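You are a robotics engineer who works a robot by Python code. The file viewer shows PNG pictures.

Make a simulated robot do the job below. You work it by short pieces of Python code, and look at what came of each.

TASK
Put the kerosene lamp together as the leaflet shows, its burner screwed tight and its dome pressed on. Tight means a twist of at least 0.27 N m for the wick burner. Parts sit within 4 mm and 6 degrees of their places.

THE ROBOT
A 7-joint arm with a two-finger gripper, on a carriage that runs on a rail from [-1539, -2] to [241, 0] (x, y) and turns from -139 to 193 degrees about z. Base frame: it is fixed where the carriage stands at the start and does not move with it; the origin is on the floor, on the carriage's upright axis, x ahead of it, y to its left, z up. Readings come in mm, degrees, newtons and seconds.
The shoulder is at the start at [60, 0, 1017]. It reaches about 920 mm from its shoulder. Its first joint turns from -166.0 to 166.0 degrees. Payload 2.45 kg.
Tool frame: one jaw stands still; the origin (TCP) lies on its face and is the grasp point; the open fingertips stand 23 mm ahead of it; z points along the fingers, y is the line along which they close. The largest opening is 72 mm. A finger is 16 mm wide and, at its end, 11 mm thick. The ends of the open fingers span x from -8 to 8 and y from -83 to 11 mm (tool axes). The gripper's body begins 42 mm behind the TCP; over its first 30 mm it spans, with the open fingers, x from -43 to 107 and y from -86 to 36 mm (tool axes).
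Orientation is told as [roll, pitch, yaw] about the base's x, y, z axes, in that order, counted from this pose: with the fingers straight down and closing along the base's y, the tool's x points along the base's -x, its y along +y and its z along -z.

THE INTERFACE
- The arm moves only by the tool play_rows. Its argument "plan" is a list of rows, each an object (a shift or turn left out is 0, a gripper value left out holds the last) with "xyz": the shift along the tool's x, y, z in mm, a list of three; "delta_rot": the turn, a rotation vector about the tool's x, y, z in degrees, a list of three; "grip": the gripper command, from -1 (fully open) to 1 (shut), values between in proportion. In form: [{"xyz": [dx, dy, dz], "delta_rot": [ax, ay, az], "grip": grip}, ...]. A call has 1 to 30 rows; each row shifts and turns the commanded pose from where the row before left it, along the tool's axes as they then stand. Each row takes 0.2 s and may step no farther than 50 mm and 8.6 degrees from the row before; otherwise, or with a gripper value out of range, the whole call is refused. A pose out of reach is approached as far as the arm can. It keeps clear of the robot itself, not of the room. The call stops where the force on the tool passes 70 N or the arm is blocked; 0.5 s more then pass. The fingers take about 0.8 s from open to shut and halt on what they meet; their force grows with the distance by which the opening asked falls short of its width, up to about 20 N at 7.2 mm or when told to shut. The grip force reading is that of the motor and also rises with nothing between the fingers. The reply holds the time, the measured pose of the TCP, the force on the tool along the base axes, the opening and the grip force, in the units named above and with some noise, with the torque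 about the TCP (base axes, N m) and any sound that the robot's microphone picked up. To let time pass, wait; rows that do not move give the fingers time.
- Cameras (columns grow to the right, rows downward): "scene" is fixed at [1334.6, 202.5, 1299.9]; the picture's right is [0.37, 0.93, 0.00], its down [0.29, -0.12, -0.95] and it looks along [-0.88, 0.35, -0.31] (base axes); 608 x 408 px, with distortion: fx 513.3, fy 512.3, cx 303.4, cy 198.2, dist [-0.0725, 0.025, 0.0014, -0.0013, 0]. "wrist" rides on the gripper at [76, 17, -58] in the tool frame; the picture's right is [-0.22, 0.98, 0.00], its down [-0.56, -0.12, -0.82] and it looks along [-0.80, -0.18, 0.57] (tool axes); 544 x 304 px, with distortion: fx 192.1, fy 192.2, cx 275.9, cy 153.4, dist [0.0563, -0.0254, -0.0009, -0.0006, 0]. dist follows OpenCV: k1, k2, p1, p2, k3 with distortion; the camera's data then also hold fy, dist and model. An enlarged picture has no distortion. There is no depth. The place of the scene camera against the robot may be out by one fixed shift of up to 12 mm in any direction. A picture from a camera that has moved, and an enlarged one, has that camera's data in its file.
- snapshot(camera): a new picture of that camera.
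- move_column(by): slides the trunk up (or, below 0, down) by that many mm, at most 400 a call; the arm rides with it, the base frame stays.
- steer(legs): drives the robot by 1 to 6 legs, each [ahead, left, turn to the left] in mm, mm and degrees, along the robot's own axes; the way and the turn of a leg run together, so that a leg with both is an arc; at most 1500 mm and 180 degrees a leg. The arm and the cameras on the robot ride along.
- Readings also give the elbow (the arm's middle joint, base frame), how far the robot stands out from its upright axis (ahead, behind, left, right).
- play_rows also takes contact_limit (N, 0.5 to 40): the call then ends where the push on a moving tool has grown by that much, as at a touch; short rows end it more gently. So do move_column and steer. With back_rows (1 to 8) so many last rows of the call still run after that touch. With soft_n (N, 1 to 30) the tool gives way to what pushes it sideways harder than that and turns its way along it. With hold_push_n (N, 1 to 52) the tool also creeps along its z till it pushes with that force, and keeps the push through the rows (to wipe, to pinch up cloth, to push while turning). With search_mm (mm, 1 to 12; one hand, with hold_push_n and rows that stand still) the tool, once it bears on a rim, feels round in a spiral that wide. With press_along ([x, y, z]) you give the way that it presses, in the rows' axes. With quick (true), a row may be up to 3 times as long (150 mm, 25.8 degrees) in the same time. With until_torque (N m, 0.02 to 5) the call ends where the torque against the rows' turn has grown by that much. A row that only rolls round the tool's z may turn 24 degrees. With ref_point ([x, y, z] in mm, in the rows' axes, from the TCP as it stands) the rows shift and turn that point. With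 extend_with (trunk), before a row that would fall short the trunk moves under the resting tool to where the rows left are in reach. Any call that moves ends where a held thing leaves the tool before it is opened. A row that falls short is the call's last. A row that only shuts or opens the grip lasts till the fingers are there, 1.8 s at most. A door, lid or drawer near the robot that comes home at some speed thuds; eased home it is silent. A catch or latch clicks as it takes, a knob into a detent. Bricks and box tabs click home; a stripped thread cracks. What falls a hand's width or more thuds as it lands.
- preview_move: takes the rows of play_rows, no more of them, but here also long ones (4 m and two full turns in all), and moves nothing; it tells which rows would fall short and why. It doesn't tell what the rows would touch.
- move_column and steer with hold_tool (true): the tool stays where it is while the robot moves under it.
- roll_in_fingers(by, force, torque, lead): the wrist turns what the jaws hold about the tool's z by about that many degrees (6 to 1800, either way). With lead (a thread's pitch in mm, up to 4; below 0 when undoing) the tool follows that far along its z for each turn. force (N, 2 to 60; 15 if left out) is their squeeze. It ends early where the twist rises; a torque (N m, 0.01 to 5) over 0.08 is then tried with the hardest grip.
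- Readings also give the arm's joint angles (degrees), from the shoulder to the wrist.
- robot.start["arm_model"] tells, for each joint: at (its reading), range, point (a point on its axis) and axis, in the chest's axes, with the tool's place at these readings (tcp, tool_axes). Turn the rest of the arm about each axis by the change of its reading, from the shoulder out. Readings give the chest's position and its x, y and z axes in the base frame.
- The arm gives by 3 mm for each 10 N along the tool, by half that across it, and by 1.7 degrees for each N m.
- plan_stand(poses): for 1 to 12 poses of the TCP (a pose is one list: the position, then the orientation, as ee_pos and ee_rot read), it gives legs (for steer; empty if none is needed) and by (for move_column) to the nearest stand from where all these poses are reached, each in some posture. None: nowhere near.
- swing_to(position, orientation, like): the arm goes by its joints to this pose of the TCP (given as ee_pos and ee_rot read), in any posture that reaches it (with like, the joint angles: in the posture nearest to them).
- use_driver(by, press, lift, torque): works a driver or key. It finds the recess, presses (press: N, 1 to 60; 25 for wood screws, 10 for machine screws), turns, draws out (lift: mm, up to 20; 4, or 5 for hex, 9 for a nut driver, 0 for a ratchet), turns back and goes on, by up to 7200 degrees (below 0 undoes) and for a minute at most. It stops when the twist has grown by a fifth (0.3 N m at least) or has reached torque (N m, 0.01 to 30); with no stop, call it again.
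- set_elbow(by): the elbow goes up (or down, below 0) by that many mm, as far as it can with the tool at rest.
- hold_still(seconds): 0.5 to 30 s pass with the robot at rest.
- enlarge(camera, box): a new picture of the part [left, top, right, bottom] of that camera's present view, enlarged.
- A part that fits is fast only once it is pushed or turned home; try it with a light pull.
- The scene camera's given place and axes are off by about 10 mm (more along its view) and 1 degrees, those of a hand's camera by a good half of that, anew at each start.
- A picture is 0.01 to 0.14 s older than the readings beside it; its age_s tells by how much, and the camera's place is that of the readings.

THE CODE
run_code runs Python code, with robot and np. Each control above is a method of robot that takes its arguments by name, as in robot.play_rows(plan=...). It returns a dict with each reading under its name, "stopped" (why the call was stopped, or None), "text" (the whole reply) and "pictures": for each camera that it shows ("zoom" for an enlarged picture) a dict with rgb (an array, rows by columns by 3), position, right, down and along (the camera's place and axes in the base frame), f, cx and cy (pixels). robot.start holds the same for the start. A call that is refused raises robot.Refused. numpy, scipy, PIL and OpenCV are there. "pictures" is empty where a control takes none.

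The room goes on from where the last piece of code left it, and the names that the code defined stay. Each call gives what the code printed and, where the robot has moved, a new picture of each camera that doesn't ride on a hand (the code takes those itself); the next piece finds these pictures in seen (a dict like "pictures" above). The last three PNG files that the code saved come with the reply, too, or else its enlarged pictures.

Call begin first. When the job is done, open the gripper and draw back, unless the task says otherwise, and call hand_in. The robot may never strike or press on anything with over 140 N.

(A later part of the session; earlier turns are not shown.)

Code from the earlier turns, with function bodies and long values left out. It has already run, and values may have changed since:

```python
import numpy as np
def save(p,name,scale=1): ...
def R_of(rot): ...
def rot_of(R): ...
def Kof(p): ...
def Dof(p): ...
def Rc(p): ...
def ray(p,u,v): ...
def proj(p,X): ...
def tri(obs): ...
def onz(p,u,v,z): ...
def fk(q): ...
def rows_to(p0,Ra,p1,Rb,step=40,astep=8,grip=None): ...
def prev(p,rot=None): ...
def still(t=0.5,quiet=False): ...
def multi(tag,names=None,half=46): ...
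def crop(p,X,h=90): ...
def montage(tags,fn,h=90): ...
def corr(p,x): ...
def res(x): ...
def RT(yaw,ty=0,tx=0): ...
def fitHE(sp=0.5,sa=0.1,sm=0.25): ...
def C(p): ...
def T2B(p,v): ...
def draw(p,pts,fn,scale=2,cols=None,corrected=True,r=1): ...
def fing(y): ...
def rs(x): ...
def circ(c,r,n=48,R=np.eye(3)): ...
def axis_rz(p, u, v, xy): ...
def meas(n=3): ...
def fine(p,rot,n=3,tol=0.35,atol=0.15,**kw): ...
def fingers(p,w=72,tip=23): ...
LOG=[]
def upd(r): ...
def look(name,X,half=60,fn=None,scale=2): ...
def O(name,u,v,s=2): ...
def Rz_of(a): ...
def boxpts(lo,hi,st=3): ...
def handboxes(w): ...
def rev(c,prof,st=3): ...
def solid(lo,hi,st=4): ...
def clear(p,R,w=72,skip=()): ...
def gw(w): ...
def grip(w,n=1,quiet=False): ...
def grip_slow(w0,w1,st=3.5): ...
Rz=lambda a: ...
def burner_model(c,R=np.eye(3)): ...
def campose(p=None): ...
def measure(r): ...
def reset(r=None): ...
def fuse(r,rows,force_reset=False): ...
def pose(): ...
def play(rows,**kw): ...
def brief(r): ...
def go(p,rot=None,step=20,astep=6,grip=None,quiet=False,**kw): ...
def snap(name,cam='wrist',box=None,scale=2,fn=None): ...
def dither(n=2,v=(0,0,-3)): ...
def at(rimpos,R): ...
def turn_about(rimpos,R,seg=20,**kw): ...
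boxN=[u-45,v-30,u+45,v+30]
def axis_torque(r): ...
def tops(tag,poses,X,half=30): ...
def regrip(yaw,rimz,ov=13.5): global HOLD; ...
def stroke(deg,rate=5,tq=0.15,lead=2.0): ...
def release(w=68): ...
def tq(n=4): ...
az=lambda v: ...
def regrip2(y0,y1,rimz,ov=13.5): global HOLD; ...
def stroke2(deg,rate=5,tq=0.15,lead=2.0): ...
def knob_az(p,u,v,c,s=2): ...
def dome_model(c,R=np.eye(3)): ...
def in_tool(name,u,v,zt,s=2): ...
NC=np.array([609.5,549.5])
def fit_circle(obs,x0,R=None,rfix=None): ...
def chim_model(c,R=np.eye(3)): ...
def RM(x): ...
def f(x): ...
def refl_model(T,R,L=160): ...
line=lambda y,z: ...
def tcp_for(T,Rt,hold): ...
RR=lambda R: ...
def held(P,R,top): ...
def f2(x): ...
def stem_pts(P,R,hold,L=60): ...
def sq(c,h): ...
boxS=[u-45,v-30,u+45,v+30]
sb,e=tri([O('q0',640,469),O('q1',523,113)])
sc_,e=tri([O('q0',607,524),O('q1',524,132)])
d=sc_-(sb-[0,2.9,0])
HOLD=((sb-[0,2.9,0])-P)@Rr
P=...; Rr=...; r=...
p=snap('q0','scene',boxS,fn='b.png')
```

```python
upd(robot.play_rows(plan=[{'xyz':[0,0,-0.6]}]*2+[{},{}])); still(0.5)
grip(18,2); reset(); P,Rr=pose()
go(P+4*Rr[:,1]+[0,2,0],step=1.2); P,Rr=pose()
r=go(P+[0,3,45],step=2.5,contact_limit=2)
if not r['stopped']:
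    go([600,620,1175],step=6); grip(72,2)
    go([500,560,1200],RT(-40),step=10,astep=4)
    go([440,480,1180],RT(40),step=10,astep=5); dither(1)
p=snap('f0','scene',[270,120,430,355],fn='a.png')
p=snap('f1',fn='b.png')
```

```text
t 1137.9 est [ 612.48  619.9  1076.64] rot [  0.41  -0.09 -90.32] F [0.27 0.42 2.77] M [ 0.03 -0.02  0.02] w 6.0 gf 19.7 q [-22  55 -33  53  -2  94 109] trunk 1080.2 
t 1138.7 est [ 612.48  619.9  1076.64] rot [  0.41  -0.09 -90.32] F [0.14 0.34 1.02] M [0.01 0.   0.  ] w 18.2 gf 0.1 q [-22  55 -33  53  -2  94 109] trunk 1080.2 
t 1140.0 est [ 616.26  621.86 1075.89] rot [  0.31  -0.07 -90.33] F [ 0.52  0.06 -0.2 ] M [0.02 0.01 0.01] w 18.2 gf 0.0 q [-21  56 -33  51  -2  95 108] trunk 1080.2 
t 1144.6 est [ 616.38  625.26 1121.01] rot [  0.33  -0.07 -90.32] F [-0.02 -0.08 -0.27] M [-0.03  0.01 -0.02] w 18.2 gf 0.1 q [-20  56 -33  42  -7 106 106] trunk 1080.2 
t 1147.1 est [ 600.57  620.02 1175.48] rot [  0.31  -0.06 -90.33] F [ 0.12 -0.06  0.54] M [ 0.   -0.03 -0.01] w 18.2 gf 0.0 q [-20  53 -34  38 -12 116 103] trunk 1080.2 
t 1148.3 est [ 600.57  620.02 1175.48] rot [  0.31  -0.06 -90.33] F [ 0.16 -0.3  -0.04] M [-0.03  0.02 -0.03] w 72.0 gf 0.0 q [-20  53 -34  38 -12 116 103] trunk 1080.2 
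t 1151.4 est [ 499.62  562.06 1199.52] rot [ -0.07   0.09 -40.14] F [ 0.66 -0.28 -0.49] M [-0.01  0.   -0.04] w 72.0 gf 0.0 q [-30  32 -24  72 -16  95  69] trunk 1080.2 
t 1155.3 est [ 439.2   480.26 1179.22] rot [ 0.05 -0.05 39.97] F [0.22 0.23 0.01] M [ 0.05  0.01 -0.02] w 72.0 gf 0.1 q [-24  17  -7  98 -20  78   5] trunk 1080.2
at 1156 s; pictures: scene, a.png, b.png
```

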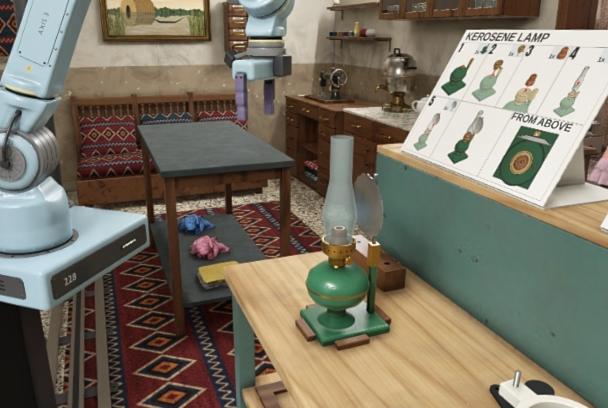

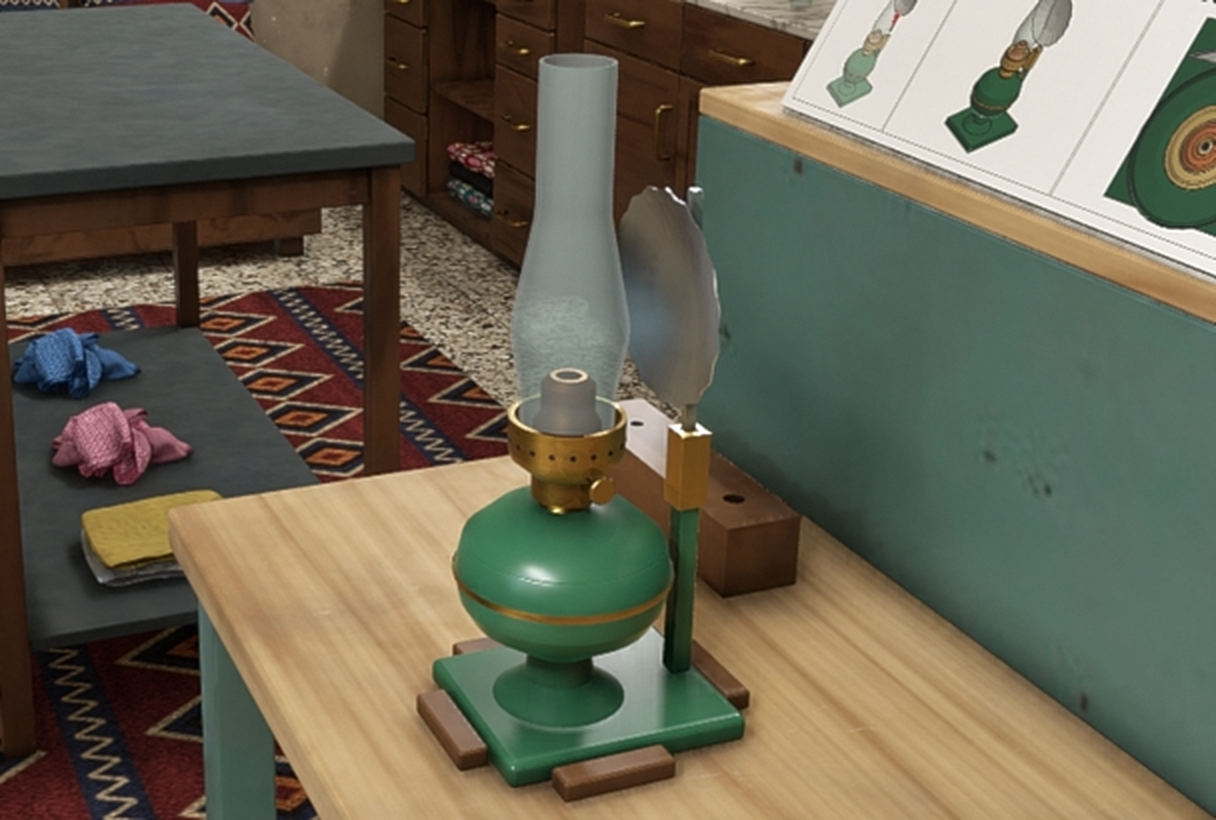

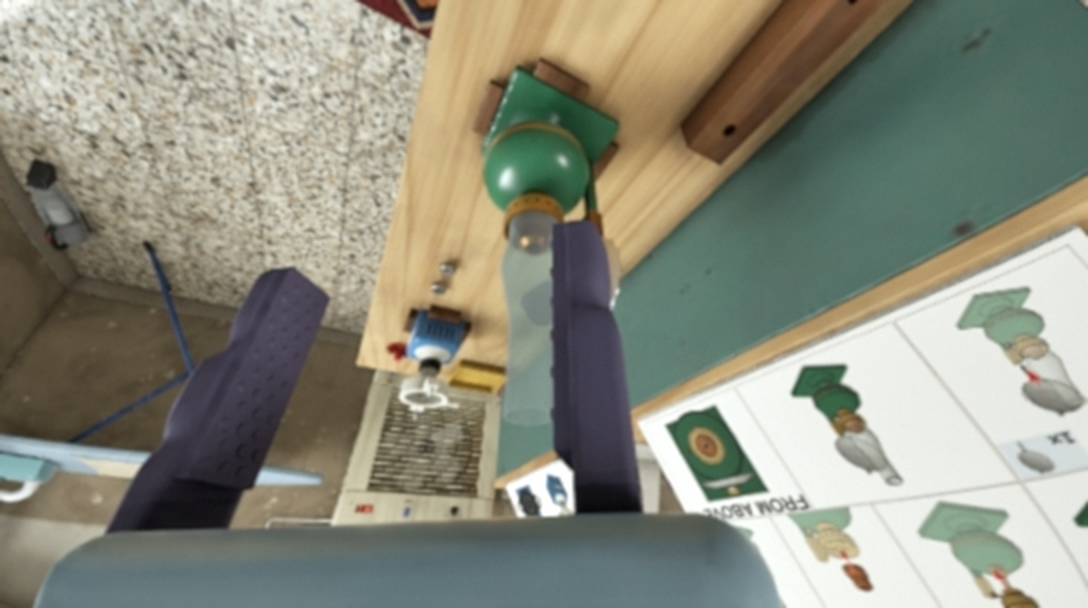

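```python
go([560,605,1200],RT(0,12),step=10,astep=4); dither(1)
p=look('z0',[610,585,1030],115,'tmp.jpg')
Rn=np.eye(3); Tn=np.array([610.2,617.5,1072.]); draw(p,refl_model(Tn,Rn,120)[:2]+[circ([609.5,549.5,1141.2],17.8),circ([609.5,549.5,967.4],28.3)],'a.png')
p=snap('z1','scene',[310,160,410,260]); draw(p,refl_model(Tn,Rn,120)[:2]+chim_model(np.r_[NC,1141.2]),'b.png')
print(knob_az(snap('z2','scene',boxN,fn='c.png'),756,577,[609.4,549.6]))
```

```text
t 1160.5 est [ 562.87  604.57 1199.08] rot [-0.14 11.89  0.01] F [0.16 0.28 0.24] M [0.   0.01 0.  ] w 72.0 gf 0.0 q [-13  48 -12  41 -24 123  14] trunk 1080.2 
  !! pose off prediction by [-2.17 -0.01 -0.5 ]
[(124.0, 911.8), (0.7, 943.1)]
at 1162 s; pictures: scene, a.png, b.png, c.png
```

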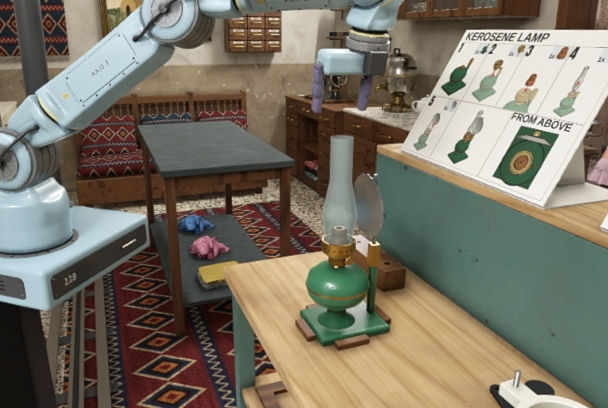

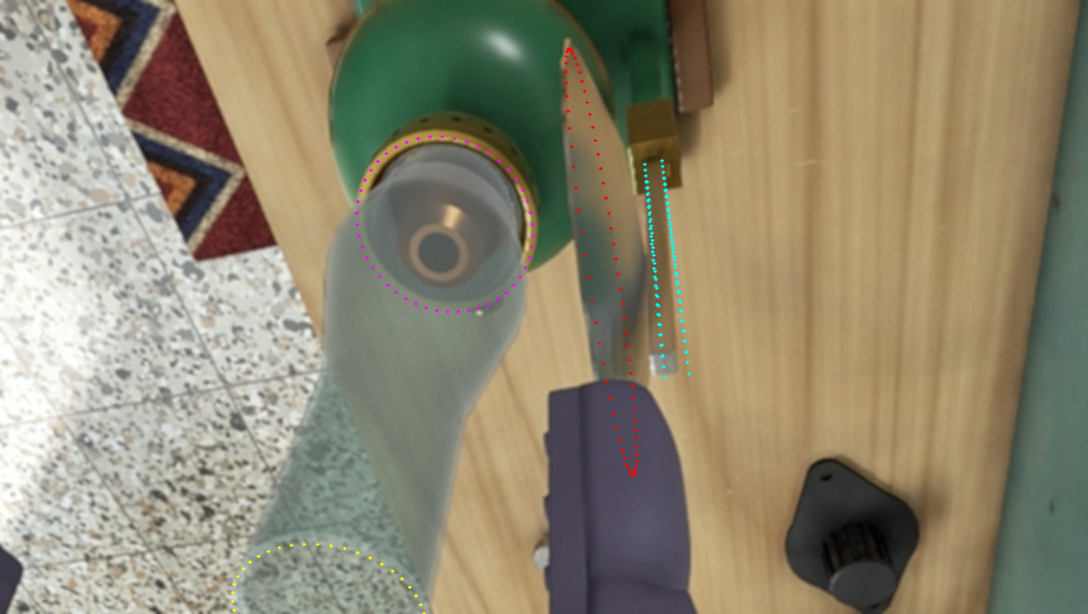

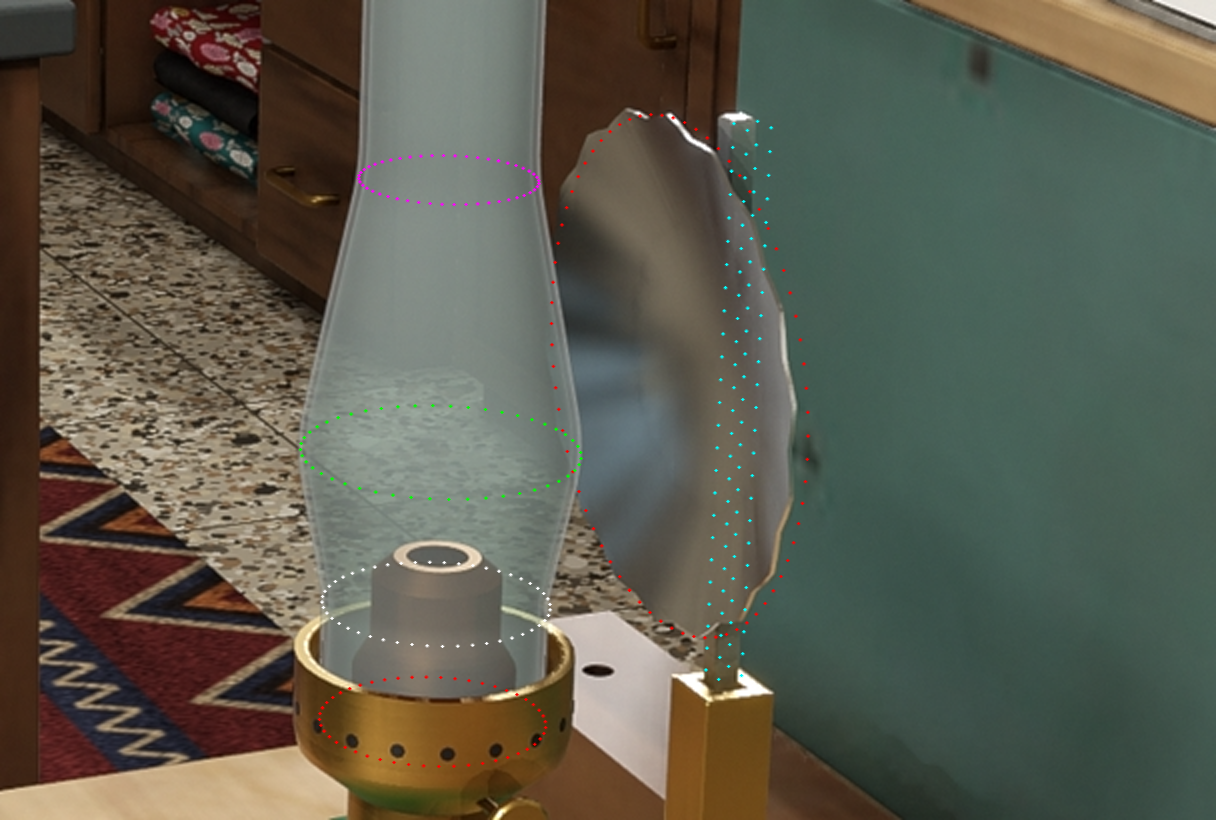

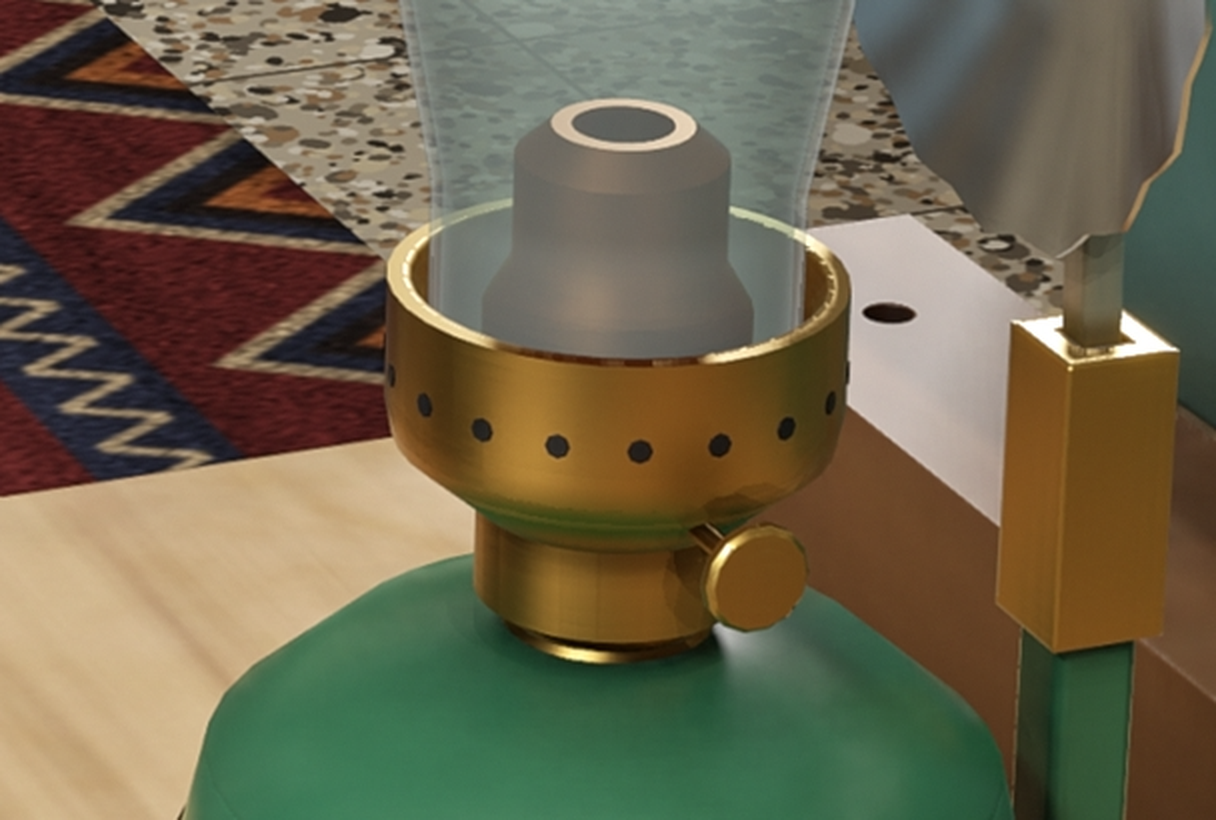

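```python
go([480,520,1215],RT(20),step=10,astep=4)
go([380,380,1215],RT(50),step=15,astep=5)
still(3)
p=snap('f0','scene',[270,120,430,355],fn='a.png')
print([l for l in LOG if any('heard' in s for s in l[1])])
```

```text
t 1164.6 est [ 478.98  521.04 1214.03] rot [-0.02  0.25 20.02] F [ 0.16 -0.05  0.43] M [ 0.02 -0.02  0.01] w 72.0 gf 0.1 q [-24  23 -11  81 -22  91  16] trunk 1080.2 
t 1167.5 est [ 379.71  378.62 1216.11] rot [ 0.04 -0.15 50.01] F [ 0.16 -0.29 -0.4 ] M [-0.02 -0.01  0.02] w 72.0 gf 0.1 q [-27  -1  -5 113 -23  80   0] trunk 1080.2 
t 1170.5 est [ 379.71  378.62 1216.11] rot [ 0.04 -0.15 50.01] F [ 0.23  0.   -0.13] M [ 0.   -0.01 -0.02] w 72.0 gf 0.0 q [-27   0  -5 113 -23  80   0] trunk 1080.2 
[(843.1, ['heard: snap', "stopped in row 19: the force on the tool changed by as much as was asked; the commanded pose now lies on the row's line, as far along as the tool got"])]
at 1171 s; pictures: scene, a.png
```

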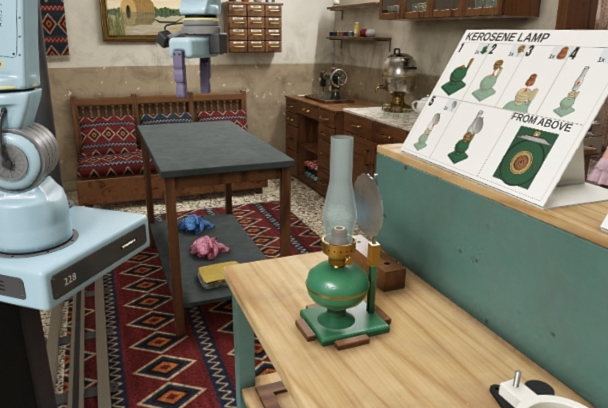

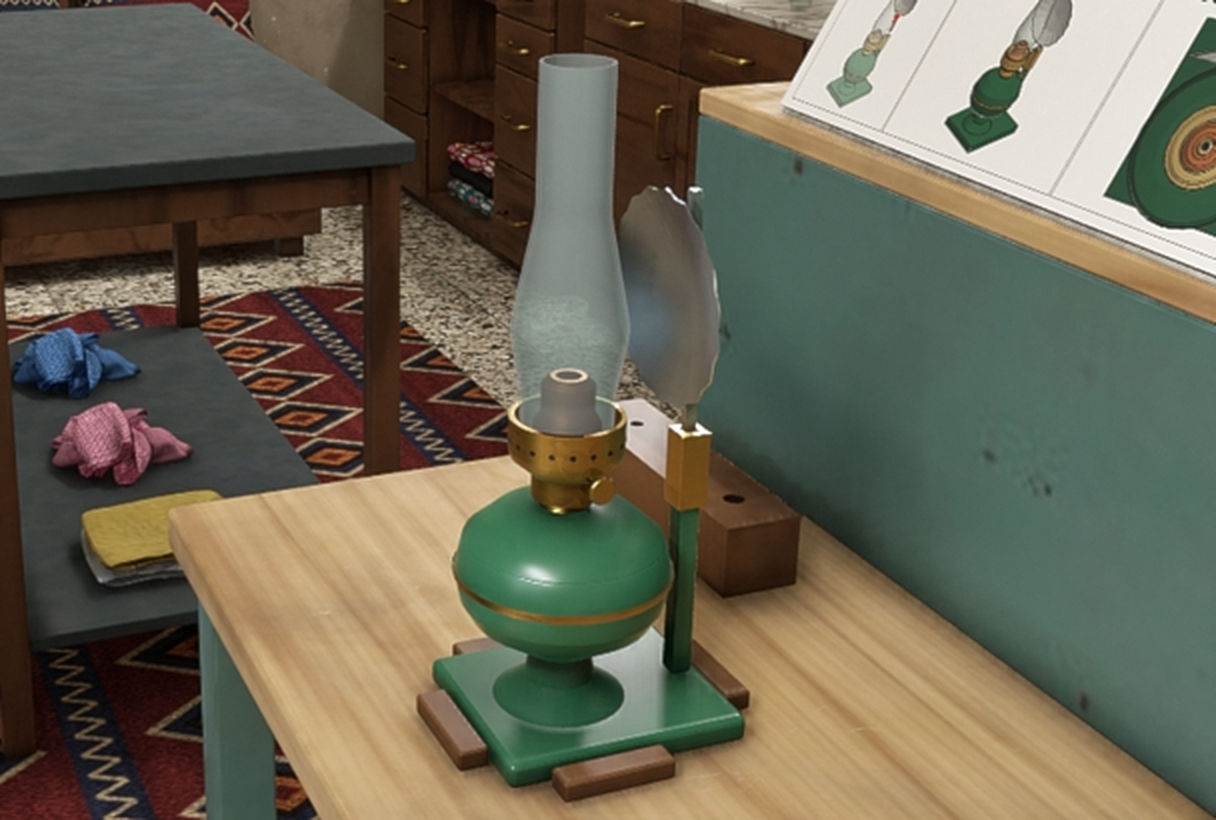

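Request:
hand_in()

```text
Handed in.
```

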